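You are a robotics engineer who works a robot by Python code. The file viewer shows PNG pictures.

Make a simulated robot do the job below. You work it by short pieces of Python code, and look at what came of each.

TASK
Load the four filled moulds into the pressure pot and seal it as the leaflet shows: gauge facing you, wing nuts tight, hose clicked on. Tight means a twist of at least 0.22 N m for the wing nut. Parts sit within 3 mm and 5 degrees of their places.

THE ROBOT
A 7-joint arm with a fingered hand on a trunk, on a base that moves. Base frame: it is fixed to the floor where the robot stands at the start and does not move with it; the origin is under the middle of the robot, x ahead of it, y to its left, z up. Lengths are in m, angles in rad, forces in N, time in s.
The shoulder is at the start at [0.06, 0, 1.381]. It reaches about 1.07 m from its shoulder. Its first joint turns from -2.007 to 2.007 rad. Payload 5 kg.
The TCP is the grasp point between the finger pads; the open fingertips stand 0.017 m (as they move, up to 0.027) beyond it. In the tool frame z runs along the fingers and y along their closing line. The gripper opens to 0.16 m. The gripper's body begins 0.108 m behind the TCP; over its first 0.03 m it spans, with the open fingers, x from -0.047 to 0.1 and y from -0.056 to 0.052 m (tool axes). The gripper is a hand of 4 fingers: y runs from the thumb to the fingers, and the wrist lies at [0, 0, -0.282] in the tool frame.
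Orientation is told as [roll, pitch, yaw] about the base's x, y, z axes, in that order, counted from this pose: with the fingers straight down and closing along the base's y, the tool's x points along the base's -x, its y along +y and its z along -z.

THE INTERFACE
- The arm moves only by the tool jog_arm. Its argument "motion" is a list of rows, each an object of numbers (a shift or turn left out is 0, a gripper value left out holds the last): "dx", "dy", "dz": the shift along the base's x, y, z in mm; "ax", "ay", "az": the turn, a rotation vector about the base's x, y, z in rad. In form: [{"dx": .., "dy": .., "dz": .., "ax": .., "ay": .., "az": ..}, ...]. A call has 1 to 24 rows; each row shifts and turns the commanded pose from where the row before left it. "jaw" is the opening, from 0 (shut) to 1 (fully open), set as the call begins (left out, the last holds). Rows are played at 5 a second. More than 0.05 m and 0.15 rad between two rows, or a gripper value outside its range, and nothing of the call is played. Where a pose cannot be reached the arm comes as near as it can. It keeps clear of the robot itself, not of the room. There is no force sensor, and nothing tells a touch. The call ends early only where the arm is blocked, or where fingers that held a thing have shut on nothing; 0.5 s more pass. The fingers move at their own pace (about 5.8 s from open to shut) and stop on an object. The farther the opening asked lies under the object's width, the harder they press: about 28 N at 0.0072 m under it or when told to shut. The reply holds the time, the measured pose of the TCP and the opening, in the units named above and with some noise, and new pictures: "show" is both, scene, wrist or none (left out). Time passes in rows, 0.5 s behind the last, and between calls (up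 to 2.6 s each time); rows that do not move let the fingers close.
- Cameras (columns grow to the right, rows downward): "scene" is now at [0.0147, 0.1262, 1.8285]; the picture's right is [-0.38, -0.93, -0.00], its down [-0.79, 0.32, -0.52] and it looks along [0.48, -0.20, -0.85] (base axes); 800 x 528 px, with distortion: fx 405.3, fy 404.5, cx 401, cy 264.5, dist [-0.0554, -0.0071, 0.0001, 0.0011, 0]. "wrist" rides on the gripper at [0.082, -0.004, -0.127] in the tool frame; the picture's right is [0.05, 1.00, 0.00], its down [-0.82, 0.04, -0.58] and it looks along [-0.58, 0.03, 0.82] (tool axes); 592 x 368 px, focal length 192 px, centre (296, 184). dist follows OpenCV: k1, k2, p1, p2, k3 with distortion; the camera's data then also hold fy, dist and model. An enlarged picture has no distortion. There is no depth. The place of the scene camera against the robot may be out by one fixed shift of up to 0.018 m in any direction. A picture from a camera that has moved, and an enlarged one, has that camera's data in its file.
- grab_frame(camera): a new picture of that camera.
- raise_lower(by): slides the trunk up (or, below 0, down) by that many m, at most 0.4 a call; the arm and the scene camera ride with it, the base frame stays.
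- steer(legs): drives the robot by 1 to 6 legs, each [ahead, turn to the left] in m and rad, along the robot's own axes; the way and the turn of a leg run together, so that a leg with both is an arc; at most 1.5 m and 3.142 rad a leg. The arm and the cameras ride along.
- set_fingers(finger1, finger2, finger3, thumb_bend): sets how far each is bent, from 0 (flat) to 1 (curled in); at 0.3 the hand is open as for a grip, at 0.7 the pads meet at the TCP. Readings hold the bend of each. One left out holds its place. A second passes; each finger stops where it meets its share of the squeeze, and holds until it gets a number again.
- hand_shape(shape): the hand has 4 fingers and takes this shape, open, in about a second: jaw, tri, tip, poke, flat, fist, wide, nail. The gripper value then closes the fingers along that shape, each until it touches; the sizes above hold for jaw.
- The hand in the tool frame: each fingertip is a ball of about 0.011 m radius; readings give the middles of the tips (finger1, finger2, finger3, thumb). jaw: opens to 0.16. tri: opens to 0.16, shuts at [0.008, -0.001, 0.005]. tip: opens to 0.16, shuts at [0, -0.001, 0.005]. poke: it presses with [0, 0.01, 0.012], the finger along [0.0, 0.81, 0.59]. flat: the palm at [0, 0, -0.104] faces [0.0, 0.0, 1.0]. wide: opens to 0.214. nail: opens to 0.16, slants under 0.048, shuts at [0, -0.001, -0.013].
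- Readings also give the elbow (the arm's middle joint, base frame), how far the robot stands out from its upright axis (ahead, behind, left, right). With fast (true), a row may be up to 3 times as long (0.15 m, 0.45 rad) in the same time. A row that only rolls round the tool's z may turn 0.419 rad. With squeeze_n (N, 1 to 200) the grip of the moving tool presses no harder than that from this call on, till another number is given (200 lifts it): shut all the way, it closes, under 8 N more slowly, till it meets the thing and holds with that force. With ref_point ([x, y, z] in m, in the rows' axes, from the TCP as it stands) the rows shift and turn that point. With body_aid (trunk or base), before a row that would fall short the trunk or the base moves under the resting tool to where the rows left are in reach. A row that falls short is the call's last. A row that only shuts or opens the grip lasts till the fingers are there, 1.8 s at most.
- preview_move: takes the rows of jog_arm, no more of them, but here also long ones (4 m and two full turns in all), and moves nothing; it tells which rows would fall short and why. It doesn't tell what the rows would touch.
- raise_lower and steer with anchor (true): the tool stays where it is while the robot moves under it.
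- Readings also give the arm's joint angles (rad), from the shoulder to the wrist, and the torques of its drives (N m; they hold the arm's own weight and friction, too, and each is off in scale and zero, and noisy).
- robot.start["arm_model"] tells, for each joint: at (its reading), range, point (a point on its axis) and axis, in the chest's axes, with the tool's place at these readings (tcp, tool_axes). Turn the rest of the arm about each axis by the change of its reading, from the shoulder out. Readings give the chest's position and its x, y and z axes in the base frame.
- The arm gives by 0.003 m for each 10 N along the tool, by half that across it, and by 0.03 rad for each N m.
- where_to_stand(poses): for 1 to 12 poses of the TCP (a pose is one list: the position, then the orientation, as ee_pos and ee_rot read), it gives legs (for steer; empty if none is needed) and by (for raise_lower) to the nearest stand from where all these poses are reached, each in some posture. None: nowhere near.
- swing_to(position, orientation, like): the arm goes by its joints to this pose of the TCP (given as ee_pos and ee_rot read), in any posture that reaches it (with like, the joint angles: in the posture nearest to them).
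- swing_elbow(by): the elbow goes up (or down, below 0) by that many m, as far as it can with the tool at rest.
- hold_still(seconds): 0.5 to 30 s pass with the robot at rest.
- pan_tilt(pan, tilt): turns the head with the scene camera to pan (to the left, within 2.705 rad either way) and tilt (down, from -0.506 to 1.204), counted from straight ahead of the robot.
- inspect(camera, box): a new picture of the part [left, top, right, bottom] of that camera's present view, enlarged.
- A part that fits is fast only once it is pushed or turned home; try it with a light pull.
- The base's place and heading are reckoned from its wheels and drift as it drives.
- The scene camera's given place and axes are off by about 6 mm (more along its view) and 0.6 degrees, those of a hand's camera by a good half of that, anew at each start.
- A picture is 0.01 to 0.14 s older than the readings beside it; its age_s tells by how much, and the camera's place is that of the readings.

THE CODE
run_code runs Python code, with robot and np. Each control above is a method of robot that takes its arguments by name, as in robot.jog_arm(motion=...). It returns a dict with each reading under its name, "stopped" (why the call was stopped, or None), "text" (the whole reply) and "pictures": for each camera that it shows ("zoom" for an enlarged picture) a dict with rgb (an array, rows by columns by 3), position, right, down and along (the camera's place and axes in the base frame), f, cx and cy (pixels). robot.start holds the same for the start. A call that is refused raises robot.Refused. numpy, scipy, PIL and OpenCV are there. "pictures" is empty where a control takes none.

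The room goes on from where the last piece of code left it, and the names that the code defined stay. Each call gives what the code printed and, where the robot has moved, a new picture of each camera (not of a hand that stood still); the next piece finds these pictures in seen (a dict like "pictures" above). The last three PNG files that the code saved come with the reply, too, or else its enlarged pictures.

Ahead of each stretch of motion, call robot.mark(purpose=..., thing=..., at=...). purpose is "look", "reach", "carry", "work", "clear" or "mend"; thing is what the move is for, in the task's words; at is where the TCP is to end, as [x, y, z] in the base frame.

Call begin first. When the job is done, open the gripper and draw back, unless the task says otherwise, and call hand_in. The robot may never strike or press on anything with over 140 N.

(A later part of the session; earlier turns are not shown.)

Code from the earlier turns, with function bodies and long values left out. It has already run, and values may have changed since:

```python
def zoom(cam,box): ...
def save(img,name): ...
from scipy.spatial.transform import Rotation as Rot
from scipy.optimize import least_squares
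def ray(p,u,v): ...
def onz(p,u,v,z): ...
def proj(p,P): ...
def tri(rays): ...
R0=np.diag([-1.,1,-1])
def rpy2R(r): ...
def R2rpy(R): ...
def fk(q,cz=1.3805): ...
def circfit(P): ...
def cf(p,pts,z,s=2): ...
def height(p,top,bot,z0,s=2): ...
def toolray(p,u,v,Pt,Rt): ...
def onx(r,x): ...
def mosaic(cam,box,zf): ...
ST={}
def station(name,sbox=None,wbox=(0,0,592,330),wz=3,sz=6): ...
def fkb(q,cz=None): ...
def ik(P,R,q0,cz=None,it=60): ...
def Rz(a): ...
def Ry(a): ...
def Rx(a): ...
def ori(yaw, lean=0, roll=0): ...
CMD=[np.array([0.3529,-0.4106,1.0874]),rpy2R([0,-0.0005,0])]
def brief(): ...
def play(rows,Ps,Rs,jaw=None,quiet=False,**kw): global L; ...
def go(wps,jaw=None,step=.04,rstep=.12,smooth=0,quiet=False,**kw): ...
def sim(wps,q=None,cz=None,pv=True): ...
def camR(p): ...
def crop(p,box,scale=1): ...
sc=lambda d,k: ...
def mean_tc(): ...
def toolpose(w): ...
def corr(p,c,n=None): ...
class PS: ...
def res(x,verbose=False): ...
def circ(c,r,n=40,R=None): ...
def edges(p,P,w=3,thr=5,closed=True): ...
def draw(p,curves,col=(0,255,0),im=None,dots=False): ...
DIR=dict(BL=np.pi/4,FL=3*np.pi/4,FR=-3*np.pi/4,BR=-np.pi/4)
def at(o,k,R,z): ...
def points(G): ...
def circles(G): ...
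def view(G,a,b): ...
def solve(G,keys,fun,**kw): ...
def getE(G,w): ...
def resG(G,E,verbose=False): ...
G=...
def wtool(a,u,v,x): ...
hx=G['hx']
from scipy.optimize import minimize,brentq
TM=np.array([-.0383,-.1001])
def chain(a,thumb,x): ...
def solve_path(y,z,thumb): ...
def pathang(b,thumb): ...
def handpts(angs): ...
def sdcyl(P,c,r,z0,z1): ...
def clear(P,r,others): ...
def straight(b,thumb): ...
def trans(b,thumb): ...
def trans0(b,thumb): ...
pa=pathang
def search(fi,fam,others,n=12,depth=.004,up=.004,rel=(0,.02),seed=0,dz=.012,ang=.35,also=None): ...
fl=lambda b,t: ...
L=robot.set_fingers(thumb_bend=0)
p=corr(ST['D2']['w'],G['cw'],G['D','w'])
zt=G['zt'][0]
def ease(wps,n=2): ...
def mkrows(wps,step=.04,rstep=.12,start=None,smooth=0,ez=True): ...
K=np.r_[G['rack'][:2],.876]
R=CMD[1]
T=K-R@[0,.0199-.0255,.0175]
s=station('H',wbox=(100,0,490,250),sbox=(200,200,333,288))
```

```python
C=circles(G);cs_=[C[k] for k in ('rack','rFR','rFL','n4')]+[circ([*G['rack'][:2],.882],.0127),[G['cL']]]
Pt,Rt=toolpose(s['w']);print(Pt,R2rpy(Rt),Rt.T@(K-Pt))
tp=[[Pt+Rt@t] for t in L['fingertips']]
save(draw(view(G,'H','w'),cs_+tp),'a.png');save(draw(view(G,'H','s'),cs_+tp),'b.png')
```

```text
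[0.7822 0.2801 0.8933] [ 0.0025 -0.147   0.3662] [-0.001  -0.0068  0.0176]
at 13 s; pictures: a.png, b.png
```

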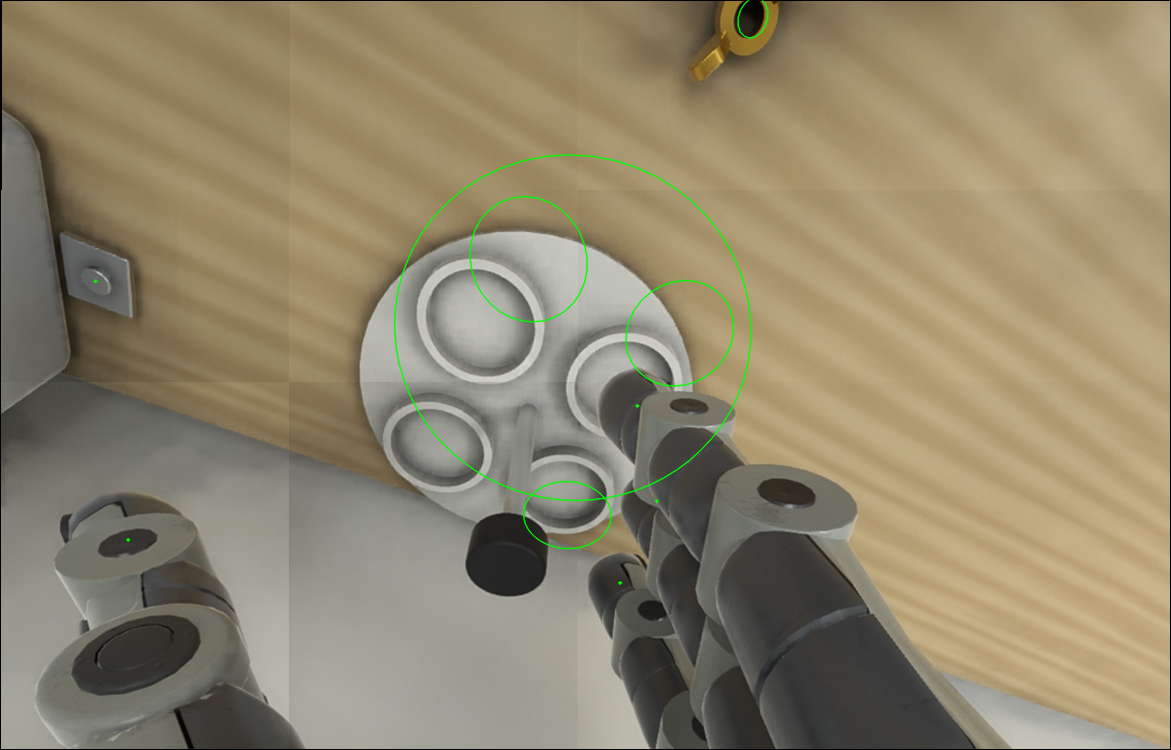

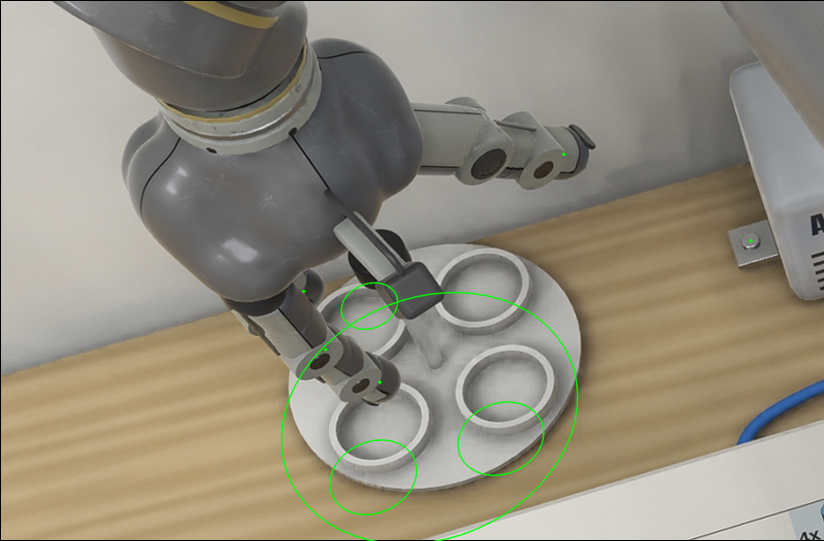

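```python
def pose6(x): return x[:3],Rot.from_rotvec([x[3],x[4],0]).as_matrix()@Rz(x[5])
def xf(x,P): t,R=pose6(x);return np.asarray(P)@R.T+t
def fitpose(views,curves,x0,ws=(6,3,2),prior=None,thr=6,manual=None,verbose=True):
    x=np.array(x0,float);x0=x.copy();prior=np.array(prior if prior is not None else [.05]*3+[.5]*3)
    if manual:
        x=least_squares(lambda x:np.r_[np.concatenate([(proj(views[i],xf(x,P))[0]-uv) for i,P,uv in manual])/2,(x-x0)/prior],x).x
    for w in ws:
        E=[(p,c)+edges(p,xf(x,c),w,thr) for p in views for c in curves]
        f=lambda x:np.r_[np.concatenate([((proj(p,xf(x,c[ok]))-U[ok])*N[ok]).sum(1) for p,c,ok,U,N in E if ok.any()])/max(.5,w/5),(x-x0)/prior]
        sol=least_squares(f,x,loss='cauchy',x_scale=.001);x=sol.x
    if verbose and len(ws): print('fit',x,'n',len(sol.fun),'inl',(np.abs(sol.fun)<1).sum(),'sd',np.sqrt(np.diag(np.linalg.pinv(sol.jac.T@sol.jac))))
    return x
rd=G['rd'];RC_={k:at([0,0,0],k,rd[0],rd[3]) for k in DIR}
RACK=[circ([0,0,rd[5]],rd[4],80)]+[circ(c,r,40) for c in RC_.values() for r in rd[1:3]]
vw,vs=view(G,'H','w'),view(G,'H','s')
x0=[.81,.263,zt,0,0,0]
xw=fitpose([vw],RACK,x0,manual=[(0,RC_['FR'],(481,324)),(0,RC_['BR'],(438,448)),(0,RC_['FL'],(625,390)),(0,[0,0,.102],(506,568))])
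xs=fitpose([vs],RACK,xw,prior=[.05,.05,.001,.5,.5,.5])
save(draw(vw,[xf(xw,c) for c in RACK+[circ([0,0,.102],.0127)]]),'a.png')
print(Rt.T@(xf(xw,[0,0,.095])-Pt))
```

```text
fit [ 0.817   0.2658  0.779  -0.0004  0.0005 -0.027 ] n 342 inl 320 sd [0.0001 0.     0.0001 0.0012 0.0011 0.0006]
fit [ 0.8169  0.2665  0.78    0.0001 -0.0001 -0.0278] n 333 inl 312 sd [0.0004 0.0001 0.0005 0.0012 0.0011 0.0008]
[-0.0243 -0.0259  0.023 ]
at 13 s; pictures: a.png
```

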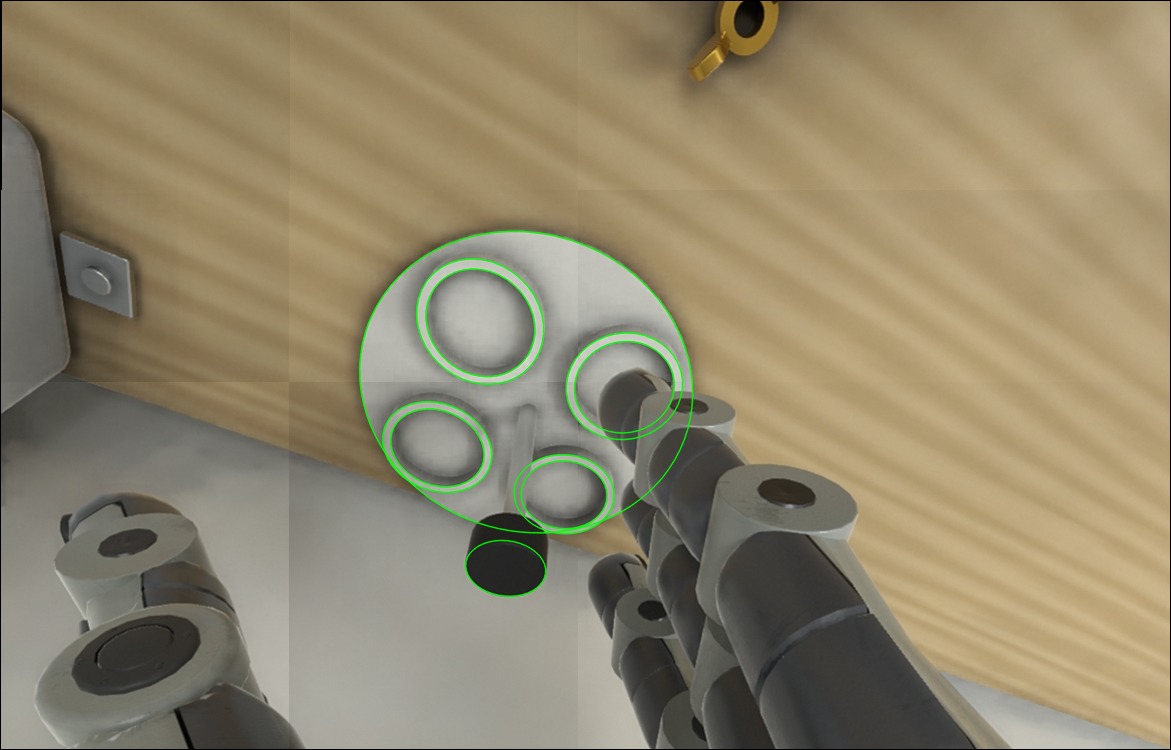

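```python
K=np.array([.817,.2662,.875]);T=K-CMD[1]@[0,-.0048,.0175]
robot.mark(purpose='mend',thing='rack',at=T.tolist())
go([(T,None,.006)])
s=station('I',wbox=(150,0,440,230))
vw=view(G,'I','w');xw=fitpose([vw],RACK,xw);Pt,Rt=toolpose(s['w']);print(Pt,Rt.T@(xf(xw,[0,0,.095])-Pt))
save(draw(vw,[xf(xw,c) for c in RACK+[circ([0,0,.102],.0127)]]),'a.png')
```

```text
t 14.3 stop None pos [0.8133, 0.2702, 0.8911] rot [0.004, -0.147, 0.366] w 0.1201 | cmd [0.8128 0.2697 0.8923] [-0.   -0.15  0.37]
  q [-0.138, 1.45, 0.51, 0.934, -0.962, 0.88, -1.461] tau [-0.27, -35.12, 10.55, -6.75, 0.22, -0.4, 0.31] elbow [0.5021, 0.0718, 1.3903] chest 1.381
  tips [[0.0303, 0.0109, 0.0173], [0.0002, 0.0199, 0.0192], [-0.0295, 0.0111, 0.0167], [0.0005, -0.1182, -0.0125]] [0.65, 0.6, 0.64, 0.29]
fit [ 0.8183  0.2664  0.7802 -0.0017  0.0005 -0.0296] n 318 inl 293 sd [0.     0.     0.0001 0.0014 0.0012 0.0005]
[0.8136 0.2698 0.8915] [-0.001  -0.0047  0.0166]
at 14 s; pictures: scene, wrist, a.png
```

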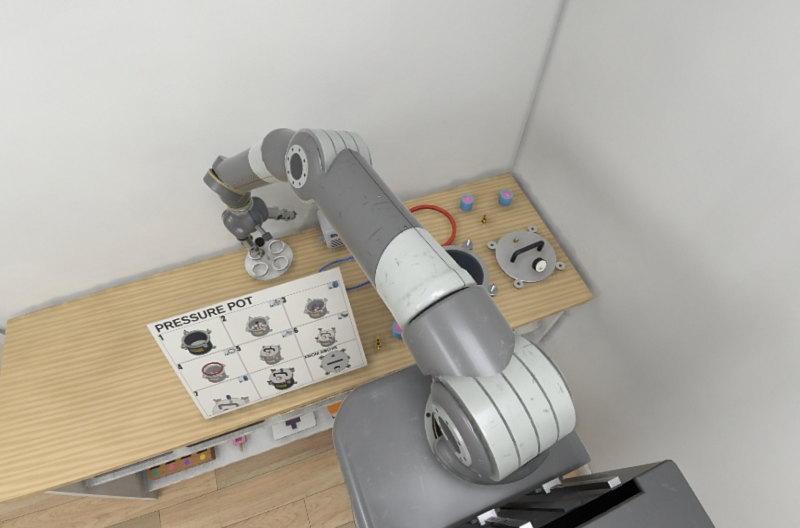

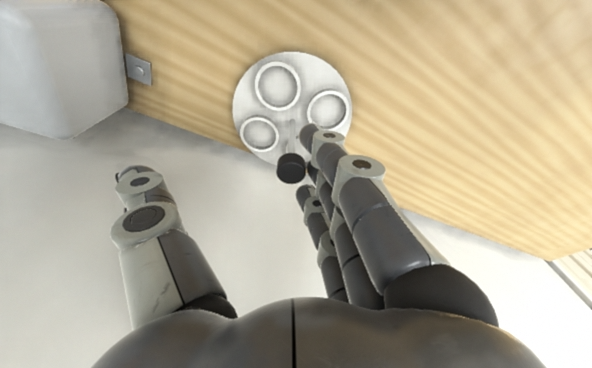

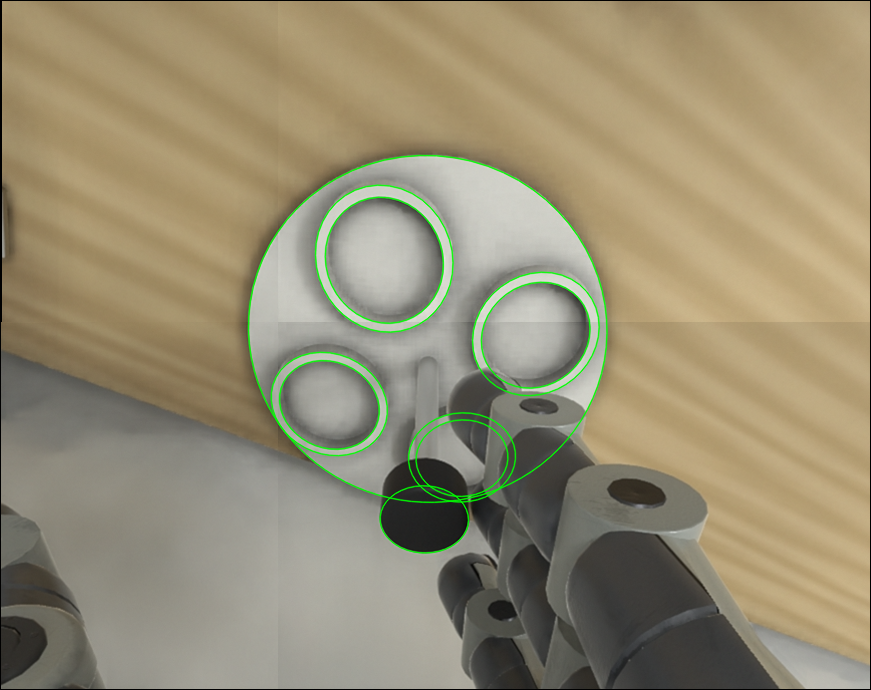

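```python
T=CMD[0]+CMD[1]@[-.0008,-.0005,0]
robot.mark(purpose='reach',thing='rack',at=T.tolist())
go([(T,None)],squeeze_n=10)
L=robot.set_fingers(thumb_bend=1);brief()
s=station('J',wbox=(150,0,440,300))
vw=view(G,'J','w');xw=fitpose([vw],RACK,xw);Pt,Rt=toolpose(s['w']);print(Pt,Rt.T@(xf(xw,[0,0,.095])-Pt))
save(draw(vw,[xf(xw,c) for c in RACK+[circ([0,0,.102],.0127)]]),'a.png')
```

```text
t 14.6 stop None pos [0.8133, 0.2703, 0.8911] rot [0.004, -0.147, 0.366] w 0.1207 | cmd [0.8137 0.2695 0.8924] [-0.   -0.15  0.37]
  q [-0.138, 1.45, 0.51, 0.935, -0.962, 0.878, -1.459] tau [-0.43, -34.53, 10.39, -7.1, 0.23, -0.51, 0.22] elbow [0.5021, 0.0718, 1.3903] chest 1.381
  tips [[0.0303, 0.0109, 0.0173], [0.0002, 0.0199, 0.0192], [-0.0295, 0.0111, 0.0167], [0.0005, -0.1182, -0.0125]] [0.65, 0.6, 0.64, 0.29]
t 15.9 stop None pos [0.8134, 0.2703, 0.8912] rot [0.004, -0.149, 0.366] w 0.0852 | cmd [0.8137 0.2695 0.8924] [-0.   -0.15  0.37]
  q [-0.138, 1.45, 0.51, 0.935, -0.962, 0.878, -1.459] tau [0.28, -34.25, 10.55, -7.3, 0.32, -0.4, 0.17] elbow [0.5021, 0.0718, 1.3903] chest 1.381
  tips [[0.0303, 0.0109, 0.0173], [0.0002, 0.0199, 0.0192], [-0.0295, 0.0111, 0.0167], [-0.0002, -0.084, 0.0083]] [0.65, 0.6, 0.64, 0.32]
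fit [ 0.8184  0.2664  0.7802 -0.0024  0.0011 -0.0296] n 321 inl 296 sd [0.     0.     0.0001 0.0014 0.0012 0.0005]
[0.8137 0.2698 0.8915] [-0.0009 -0.0047  0.0167]
at 16 s; pictures: scene, wrist, a.png
```

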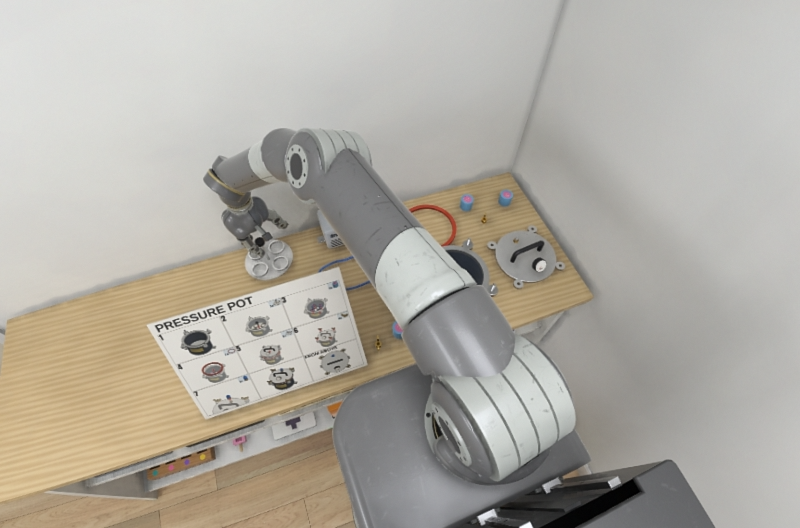

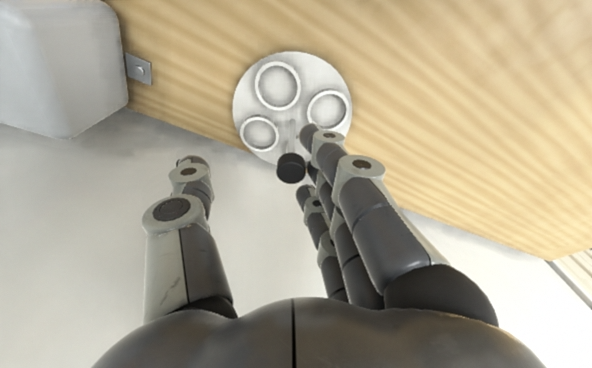

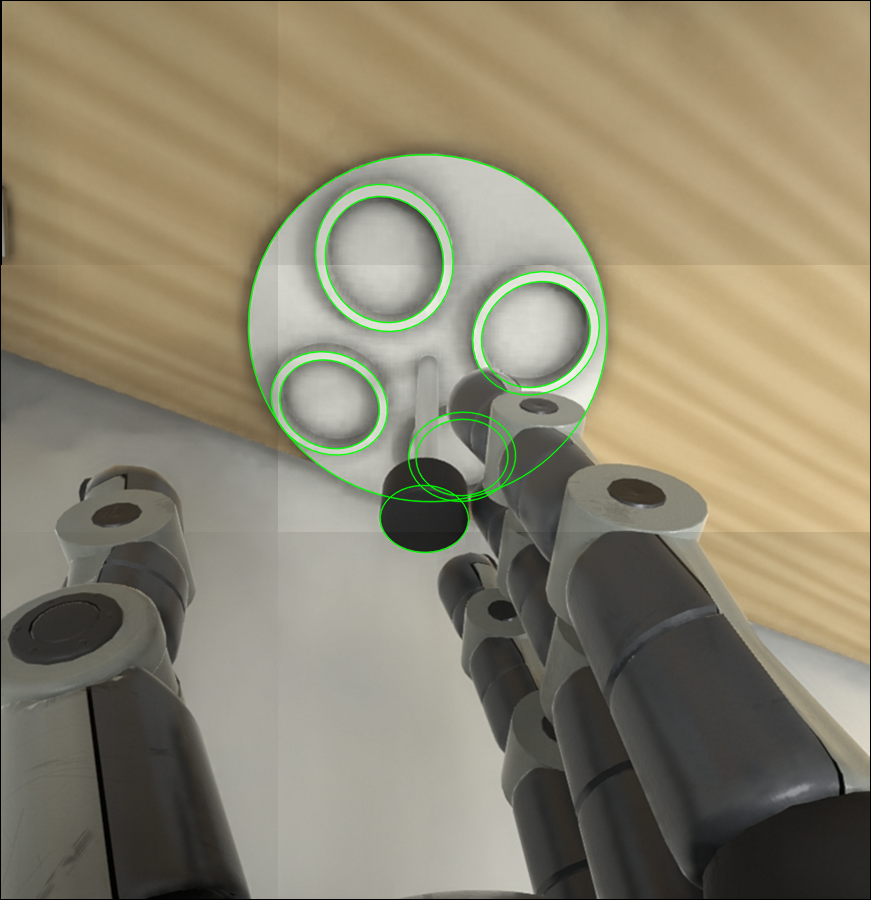

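```python
def thumbang(a,uv1,uv2):
    p=wtool(a,*uv1,hx[2]);d=wtool(a,*uv2,hx[3]);t=ST[a]['L']['fingertips'][3][1:]
    v=np.diff([TM,p,d,t],axis=0);an=np.degrees(np.arctan2(v[:,0],v[:,1]));print(a,p,d,t,np.linalg.norm(v,axis=1),an[0].round(1),np.diff(an).round(1));return np.r_[an[0],np.diff(an)]
thumbang('G',(348,365),(403,264));a0=thumbang('H',(136,653),(128,543));a1=thumbang('J',(66,627),(117,515))
for t in (1,1.5,2,2.25,2.5,3): print(t,a0+(a1-a0)*t,chain(a0+(a1-a0)*t,True,0)[[1,3],1:].ravel())
```

```text
G [-0.0476 -0.0465] [-0.0483 -0.0041] [-0.0474, 0.0169] [0.0544 0.0424 0.021 ] -9.8 [8.8 3.4]
H [-0.0781 -0.061 ] [-0.1025 -0.026 ] [-0.116, -0.0109] [0.0558 0.0427 0.0203] -45.5 [10.6 -7. ]
J [-0.0683 -0.0541] [-0.0784 -0.0126] [-0.084, 0.0083] [0.0549 0.0428 0.0216] -33.2 [19.5 -1.3]
1 [-33.1652  19.5287  -1.3253] [-0.0687 -0.0536 -0.0842  0.0082]
1.5 [-27.0114  24.0035   1.5032] [-0.0635 -0.0507 -0.0663  0.0131]
2 [-20.8576  28.4784   4.3317] [-0.0581 -0.0482 -0.048   0.0147]
2.25 [-17.7807  30.7158   5.746 ] [-0.0552 -0.0473 -0.0389  0.0144]
2.5 [-14.7038  32.9532   7.1602] [-0.0524 -0.0464 -0.03    0.0132]
3 [-8.55   37.428   9.9888] [-0.0466 -0.0452 -0.0127  0.0086]
at 16 s; pictures: none, as the robot has not moved
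```

```python
L=robot.hold_still(seconds=2);brief()
s=station('K',wbox=(150,0,440,300))
vw=view(G,'K','w');xw=fitpose([vw],RACK,xw);Pt,Rt=toolpose(s['w']);print(Pt,Rt.T@(xf(xw,[0,0,.095])-Pt))
save(draw(vw,[xf(xw,c) for c in RACK[:1]+[circ([0,0,.102],.0127)]]),'a.png')
```

```text
t 17.9 stop None pos [0.8134, 0.27, 0.8914] rot [0.006, -0.149, 0.366] w 0.0282 | cmd [0.8137 0.2695 0.8924] [-0.   -0.15  0.37]
  q [-0.138, 1.45, 0.511, 0.935, -0.962, 0.878, -1.461] tau [-0.49, -34.26, 11.41, -6.51, 0.6, -0.53, 0.19] elbow [0.5023, 0.0691, 1.3915] chest 1.381
  tips [[0.0303, 0.0109, 0.0173], [-0.0003, 0.0259, 0.0193], [-0.0295, 0.0111, 0.0167], [0.0, -0.0185, 0.0077]] [0.65, 0.57, 0.64, 0.36]
fit [ 0.8176  0.2681  0.7779 -0.0082  0.0046 -0.0287] n 163 inl 63 sd [0.0001 0.0001 0.0002 0.0034 0.0034 0.0016]
[0.8137 0.2695 0.8918] [-0.001  -0.0022  0.0192]
at 18 s; pictures: scene, wrist, a.png
```

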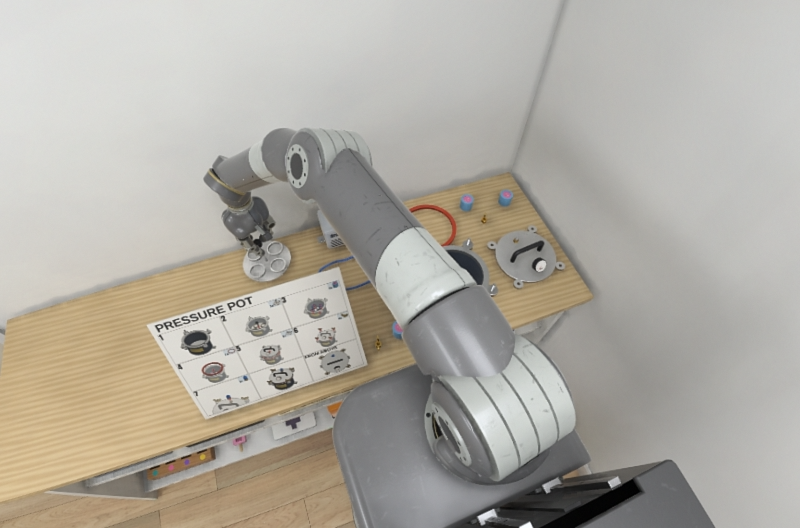

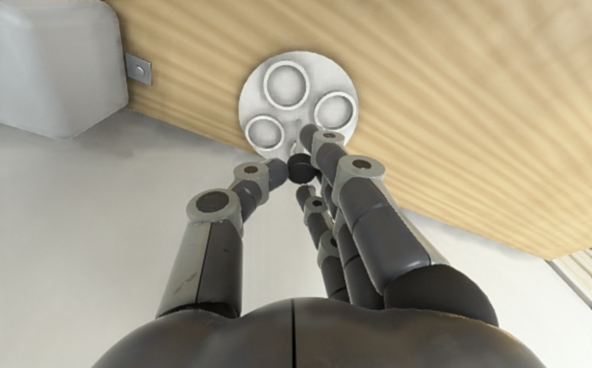

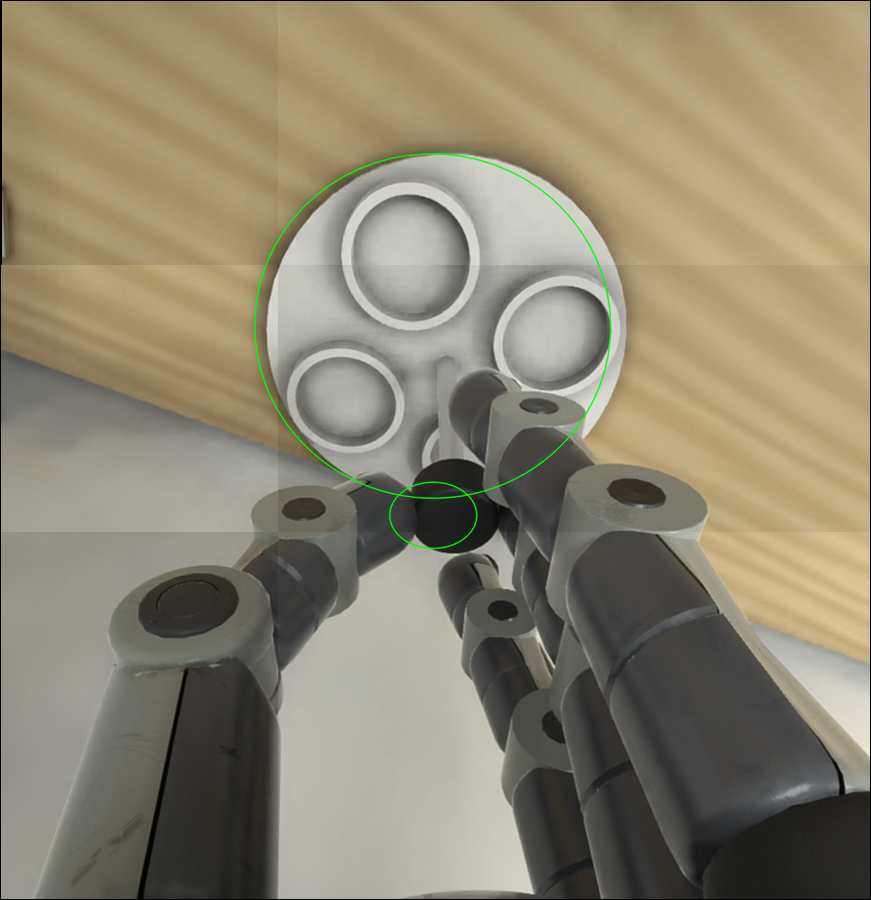

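```python
thumbang('K',(188,603),(304,509))
xw=fitpose([vw],RACK,xw,manual=[(0,RC_['FR'],(411,259)),(0,RC_['BR'],(345,402)),(0,RC_['FL'],(557,338)),(0,[0,0,.102],(457,520))]);print(Rt.T@(xf(xw,[0,0,.102])-Pt))
robot.mark(purpose='carry',thing='rack',at=[0.505,-0.19,0.90])
go([(CMD[0]+[-.004,0,.012],None,.005),(CMD[0]+[-.02,-.01,.04],None,.012)])
s=station('K2',wbox=(150,0,440,300))
def carry_guess(x,old,new):
    t,R=pose6(x);D=new[1]@old[1].T;t=new[0]+D@(t-old[0]);R=D@R
    z=R[:,2];rv=np.cross([0,0,1],z);n=np.linalg.norm(rv);rv=rv/n*np.arctan2(n,z[2]) if n>1e-9 else rv
    M=Rot.from_rotvec(-rv).as_matrix()@R;return np.r_[t,rv[:2],np.arctan2(M[1,0],M[0,0])]
vw=view(G,'K2','w');xw=fitpose([vw],RACK,carry_guess(xw,(Pt,Rt),toolpose(s['w'])),ws=(10,5,3,2));Pt,Rt=toolpose(s['w']);print(Pt,Rt.T@(xf(xw,[0,0,.102])-Pt))
save(draw(vw,[xf(xw,c) for c in RACK[:3]+[circ([0,0,.102],.0127)]]),'a.png')
```

```text
K [-0.0494 -0.0466] [-0.035  -0.0065] [-0.0185, 0.0077] [0.0547 0.0426 0.0217] -11.7 [31.5 29.5]
fit [ 0.8151  0.2731  0.781  -0.0129 -0.0013 -0.0678] n 316 inl 297 sd [0.     0.     0.0001 0.0014 0.0014 0.0005]
[-0.0015  0.0041  0.0091]
t 19.7 stop None pos [0.795, 0.2579, 0.9332] rot [0.004, -0.149, 0.366] w 0.0246 | cmd [0.7937 0.2595 0.9324] [-0.   -0.15  0.37]
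  q [-0.094, 1.309, 0.503, 1.134, -0.958, 0.831, -1.386] tau [-0.27, -33.81, 12.62, -7.64, 0.4, -0.41, 0.22] elbow [0.5007, 0.052, 1.4425] chest 1.381
  tips [[0.0303, 0.0109, 0.0173], [-0.0003, 0.0308, 0.02], [-0.0295, 0.0111, 0.0167], [0.0, -0.0118, 0.0062]] [0.65, 0.55, 0.64, 0.38]
fit [ 0.7966  0.2602  0.8194 -0.005   0.0109 -0.0579] n 172 inl 90 sd [0.0001 0.0001 0.0002 0.0034 0.0029 0.0013]
[0.7932 0.2599 0.9322] [-0.0029 -0.0008  0.0113]
at 20 s; pictures: scene, wrist, a.png
```

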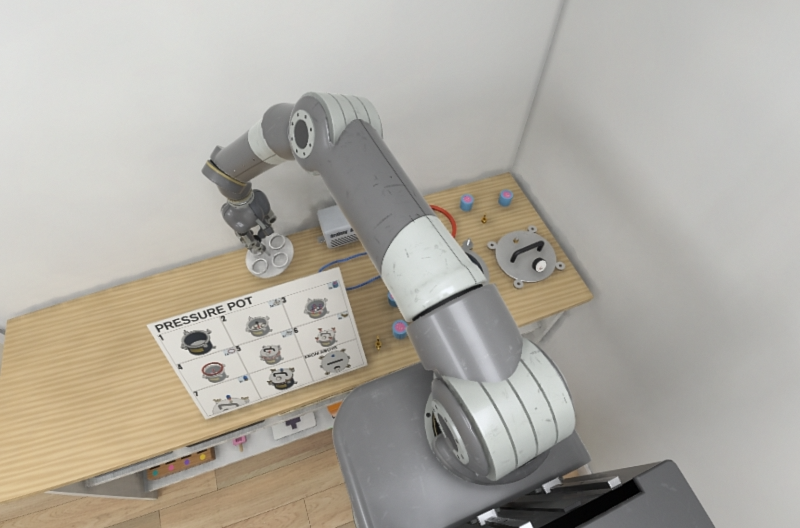

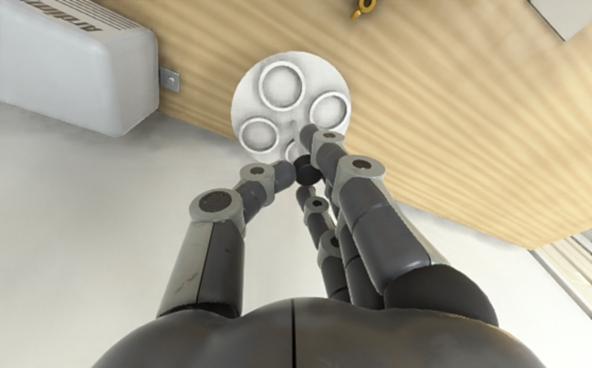

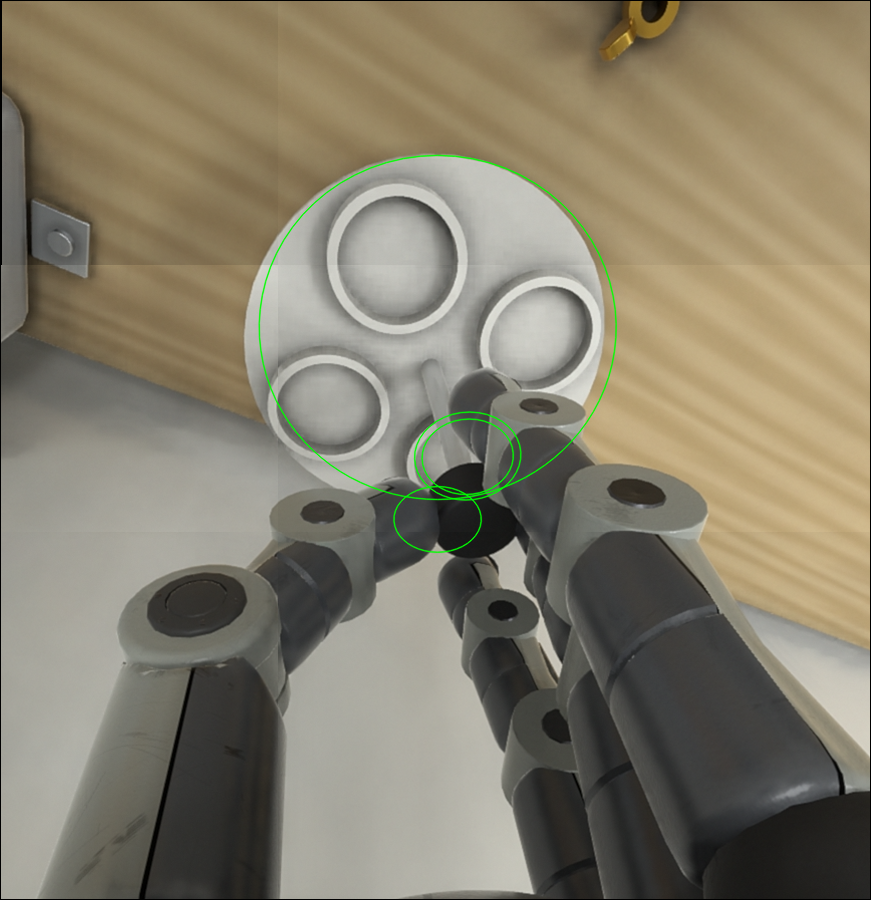

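```python
xw=fitpose([vw],RACK,xw,manual=[(0,RC_['FR'],(397,262)),(0,RC_['BR'],(329,410)),(0,RC_['FL'],(541,338)),(0,[0,0,.102],(476,525))]);print(Rt.T@(xf(xw,[0,0,.102])-Pt),Rt.T@pose6(xw)[1][:,2])
thumbang('K2',(196,603),(323,512))
t_,R_=pose6(xw);print((np.array(L['fingertips'])@Rt.T+Pt-t_)@R_)
save(draw(vw,[xf(xw,c) for c in RACK[:3]+[circ([0,0,.102],.0127)]]),'a.png')
```

```text
fit [ 0.7973  0.2568  0.8244 -0.1375 -0.0542 -0.096 ] n 321 inl 295 sd [0.     0.     0.0001 0.0013 0.0013 0.0005]
[-0.0015  0.0106  0.0072] [-0.1445  0.1493 -0.9782]
K2 [-0.0479 -0.0465] [-0.0301 -0.0076] [-0.0118, 0.0062] [0.0545 0.0428 0.0229] -10.2 [34.8 28.4]
[[-0.028  -0.0111  0.0876]
 [-0.0092  0.0199  0.0923]
 [ 0.0254  0.0141  0.0969]
 [ 0.0084 -0.0207  0.0994]]
at 20 s; pictures: a.png
```

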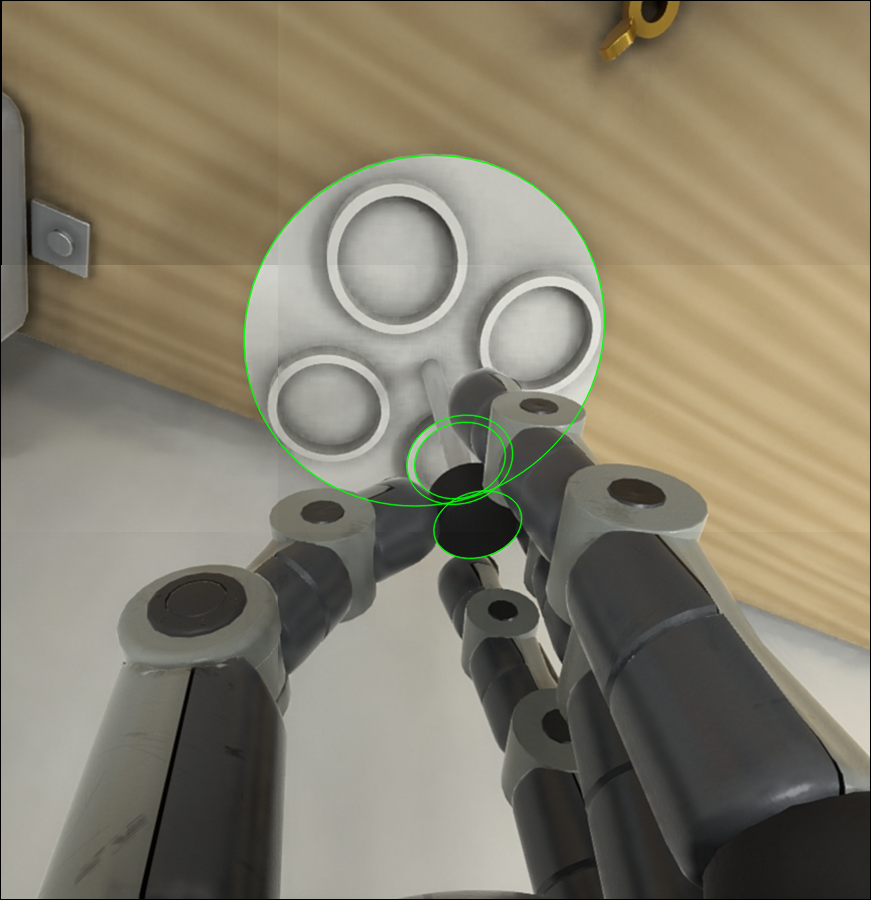

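```python
def target_for(x_now,tool_now,x_want):
    t,R=pose6(x_now);t2,R2=pose6(np.array(x_want,float));D=R2@R.T
    return t2+D@(tool_now[0]-t),D@tool_now[1]
want=[.71,.15,.83,0,0,-.025];T,R=target_for(xw,(Pt,Rt),want);print(T,R2rpy(R))
go([(T,R,.022)])
s=station('K3',wbox=(150,0,440,300))
vw=view(G,'K3','w');xw=fitpose([vw],RACK,carry_guess(xw,(Pt,Rt),toolpose(s['w'])),ws=(10,5,3,2));Pt,Rt=toolpose(s['w']);print(Pt,Rt.T@(xf(xw,[0,0,.102])-Pt))
t_,R_=pose6(xw);print((np.array(L['fingertips'])@Rt.T+Pt-t_)@R_)
save(draw(vw,[xf(xw,c) for c in RACK[:3]+[circ([0,0,.102],.0127)]]),'a.png')
```

```text
[0.7125 0.1385 0.9373] [ 0.1514 -0.145   0.4142]
t 22.0 stop None pos [0.7121, 0.1376, 0.9387] rot [0.148, -0.143, 0.411] w 0.0248 | cmd [0.7125 0.1385 0.9373] [ 0.1514 -0.145   0.4142]
  q [0.297, 1.173, 0.607, 1.595, -0.937, 0.599, -1.494] tau [-0.01, -29.73, 14.93, -3.69, 0.69, -0.63, 0.22] elbow [0.4807, -0.0846, 1.5] chest 1.3819
  tips [[0.0303, 0.0109, 0.0173], [-0.0003, 0.0308, 0.02], [-0.0295, 0.0111, 0.0167], [0.0, -0.0118, 0.0062]] [0.65, 0.55, 0.64, 0.38]
fit [ 0.7113  0.1485  0.8308 -0.0184 -0.009  -0.031 ] n 316 inl 291 sd [0.     0.     0.0001 0.0014 0.0013 0.0005]
[0.713  0.1385 0.9379] [-0.0015  0.011   0.0072]
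[[-0.0279 -0.0112  0.0876]
 [-0.0091  0.0197  0.0927]
 [ 0.0256  0.0139  0.0967]
 [ 0.0086 -0.0209  0.0989]]
at 22 s; pictures: scene, wrist, a.png
```

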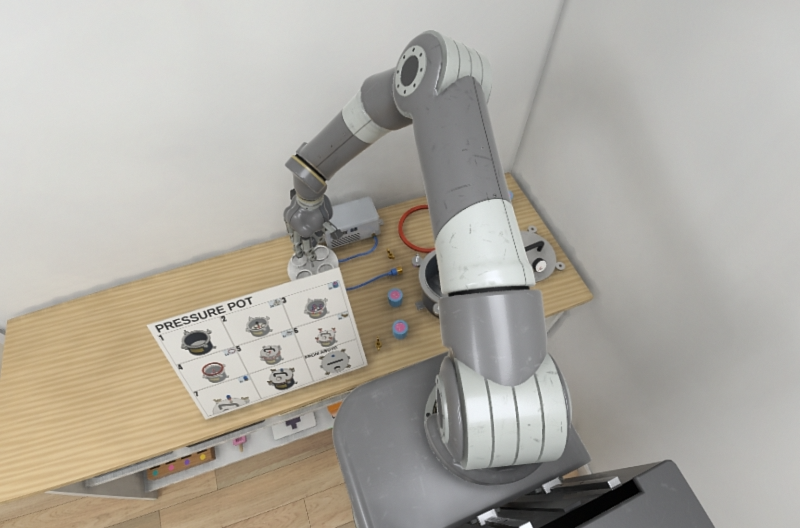

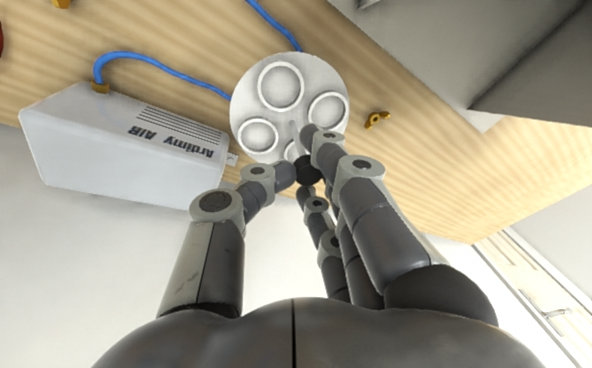

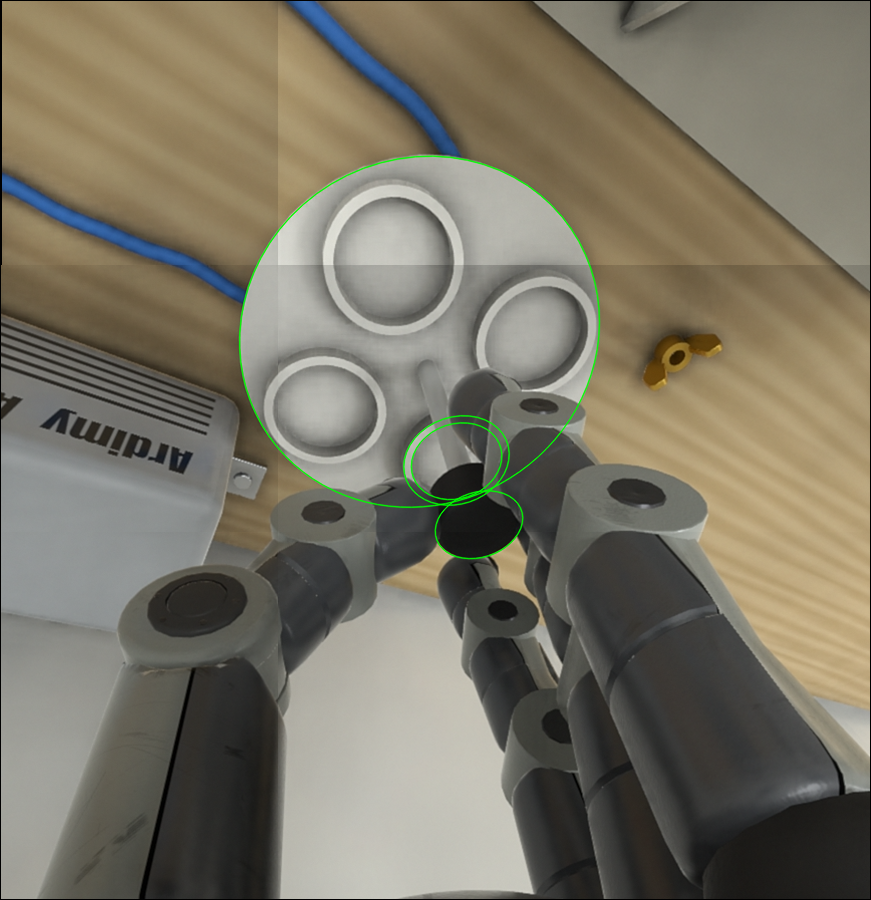

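```python
print('leaflet corner',tri([ray(view(G,'C','s'),615,839),ray(view(G,'A','w'),1757,816)]),'cam',vw['position'])
PC=G['pot'][:2].copy()
w1=target_for(xw,(Pt,Rt),[.69,.0,.92,0,0,-.025]);w2=target_for(xw,(Pt,Rt),[.62,-.085,.962,0.002,0.001,-.025]);w3=target_for(xw,(Pt,Rt),[PC[0]+.01,PC[1]+.01,.955,0.002,0.001,-.025]);w4=target_for(xw,(Pt,Rt),[*PC,.925,0.002,0.001,-.025])
go([w1,w2,w3,w4+(.015,)],step=.028,smooth=2)
s=station('K4',wbox=(150,0,440,230),sbox=(390,190,523,330))
vw=view(G,'K4','w');xw=fitpose([vw],RACK,carry_guess(xw,(Pt,Rt),toolpose(s['w'])),ws=(10,5,3,2));Pt,Rt=toolpose(s['w']);print(Pt,Rt.T@(xf(xw,[0,0,.102])-Pt))
POT=[circles(G)[k] for k in('pin','pfl')]+[circ(points(G)['s'+k],.003,12) for k in DIR]
save(draw(vw,[xf(xw,c) for c in RACK[:3]]+POT),'a.png');save(draw(view(G,'K4','s'),[xf(xw,c) for c in RACK[:3]]+POT),'b.png')
```

```text
leaflet corner (array([0.5515, 0.0902, 1.043 ]), [0.0001, 0.0001]) cam [0.6277 0.0739 1.0529]
t 26.7 stop None pos [0.5104, -0.2013, 1.0341] rot [0.177, -0.139, 0.409] w 0.0248 | cmd [ 0.5104 -0.2007  1.0319] [ 0.1732 -0.141   0.4128]
  q [1.269, 0.871, 0.77, 2.082, -0.873, 0.667, -2.211] tau [-1.08, -21.77, 13.93, -2.42, 0.71, -0.28, 0.26] elbow [0.239, -0.2905, 1.6092] chest 1.3821
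  tips [[0.0303, 0.0109, 0.0173], [-0.0003, 0.0308, 0.02], [-0.0295, 0.0111, 0.0167], [0.0, -0.0118, 0.0062]] [0.65, 0.55, 0.64, 0.38]
fit [ 0.5071 -0.1892  0.9273 -0.0014  0.0085 -0.0299] n 317 inl 291 sd [0.     0.     0.0001 0.0013 0.0013 0.0005]
[ 0.5107 -0.2009  1.0341] [-0.0015  0.0109  0.0072]
at 27 s; pictures: scene, wrist, a.png, b.png
```

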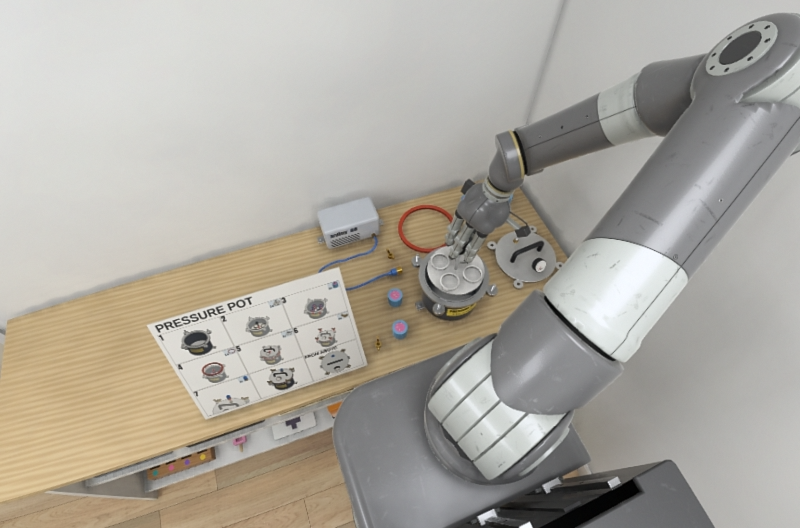

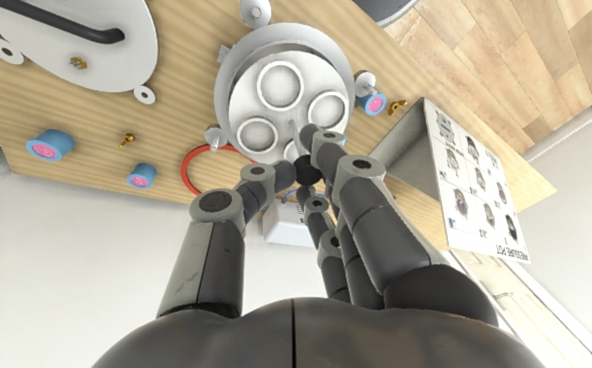

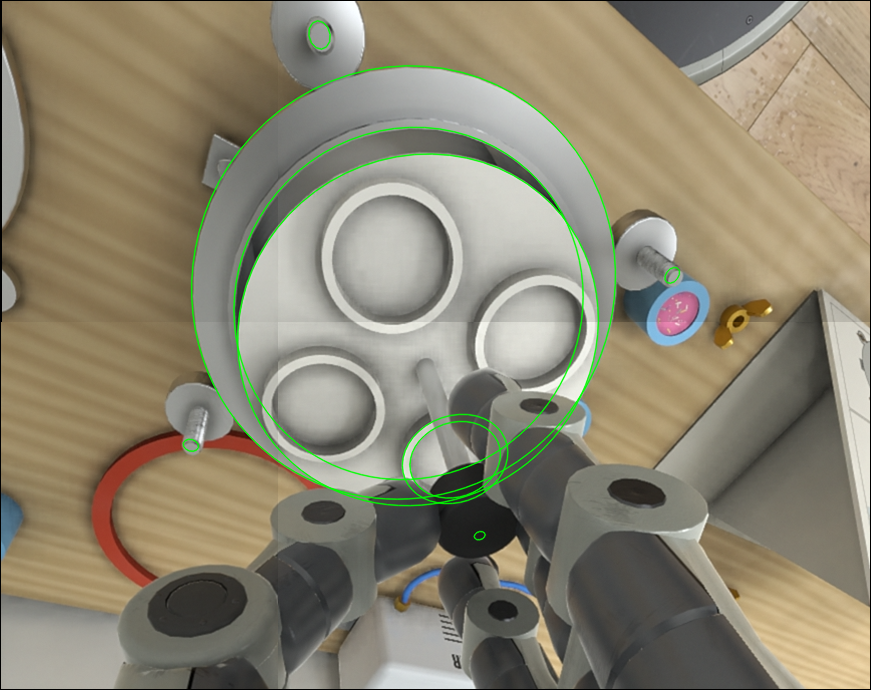

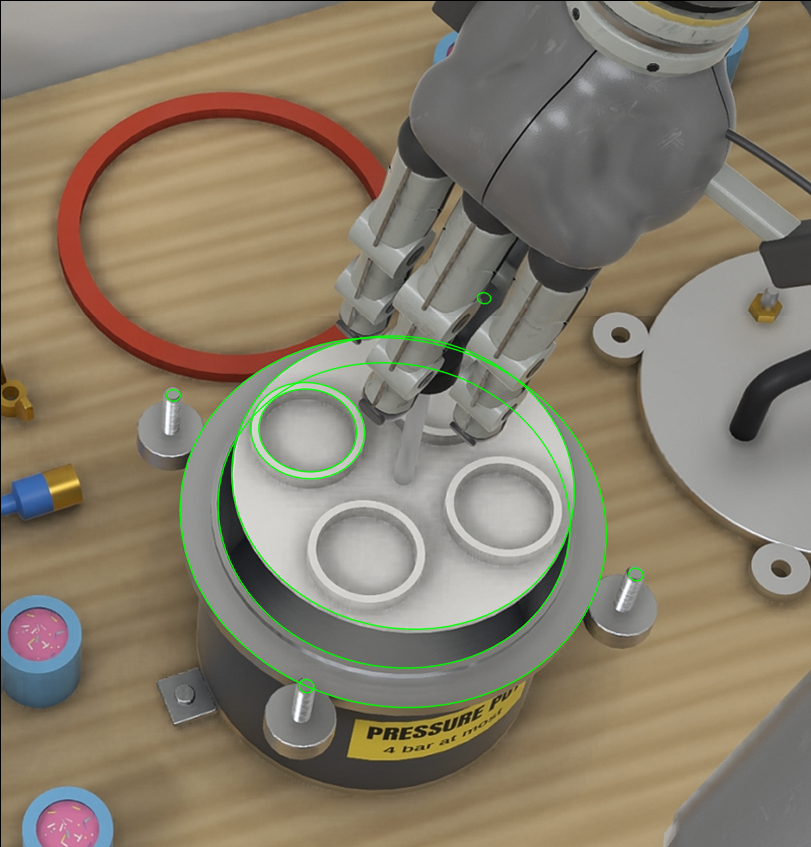

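```python
def locate(p,curves,ws=(4,2),verbose=True,thr=6):
    n=np.zeros(6);z7=np.zeros(7);pr=np.array([.0006]*3+[.0015]*3) if p['cam']=='wrist' else np.array([.0004]*3+[.0003]*3)
    for w in ws:
        E=[(c,)+edges(corr(p,z7,n),c,w,thr) for c in curves]
        def f(n): q=corr(p,z7,n);return np.r_[np.concatenate([((proj(q,c[ok])-U[ok])*N[ok]).sum(1) for c,ok,U,N in E if ok.any()])/.6,n/pr]
        sol=least_squares(f,n,loss='cauchy',x_scale=.001);n=sol.x
    if verbose: print('loc',n,len(sol.fun),(np.abs(sol.fun)<1).sum())
    q=corr(p,z7,n);q['n']=n;return q
T,R=target_for(xw,(Pt,Rt),[*PC,.792,0,0,-.025])
go([(T+[0,0,.10],R,.009),(T,R,.014)])
s=station('K5',wbox=(100,0,490,250),sbox=(390,210,523,330))
vw=locate(view(G,'K5','w'),POT[:2]);xw=fitpose([vw],RACK[1:],carry_guess(xw,(Pt,Rt),toolpose(s['w'])),ws=(5,3,2));Pt,Rt=toolpose(s['w']);print(Pt,Rt.T@(xf(xw,[0,0,.102])-Pt))
save(draw(vw,[xf(xw,c) for c in RACK[:3]]+POT),'a.png');save(draw(view(G,'K5','s'),[xf(xw,c) for c in RACK[:3]]+POT),'b.png')
```

```text
t 29.7 stop None pos [0.5097, -0.1989, 0.8989] rot [0.173, -0.147, 0.413] w 0.0248 | cmd [ 0.5102 -0.2005  0.8989] [ 0.1763 -0.1483  0.4148]
  q [1.093, 1.124, 0.529, 1.963, -0.988, 0.422, -2.054] tau [-0.56, -24.31, 12.97, -0.35, 0.6, -0.31, 0.33] elbow [0.3059, -0.3105, 1.5198] chest 1.3821
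  tips [[0.0303, 0.0109, 0.0173], [-0.0003, 0.0308, 0.02], [-0.0295, 0.0111, 0.0167], [0.0, -0.0118, 0.0062]] [0.65, 0.55, 0.64, 0.38]
loc [ 0.0002 -0.0009  0.0001  0.0037  0.0008 -0.0002] 133 116
fit [ 0.5071 -0.1884  0.7924 -0.0041  0.0007 -0.0284] n 203 inl 184 sd [0.0001 0.0001 0.0001 0.0022 0.002  0.0009]
[ 0.5098 -0.1994  0.8989] [-0.0015  0.0105  0.0066]
at 30 s; pictures: scene, wrist, a.png, b.png
```

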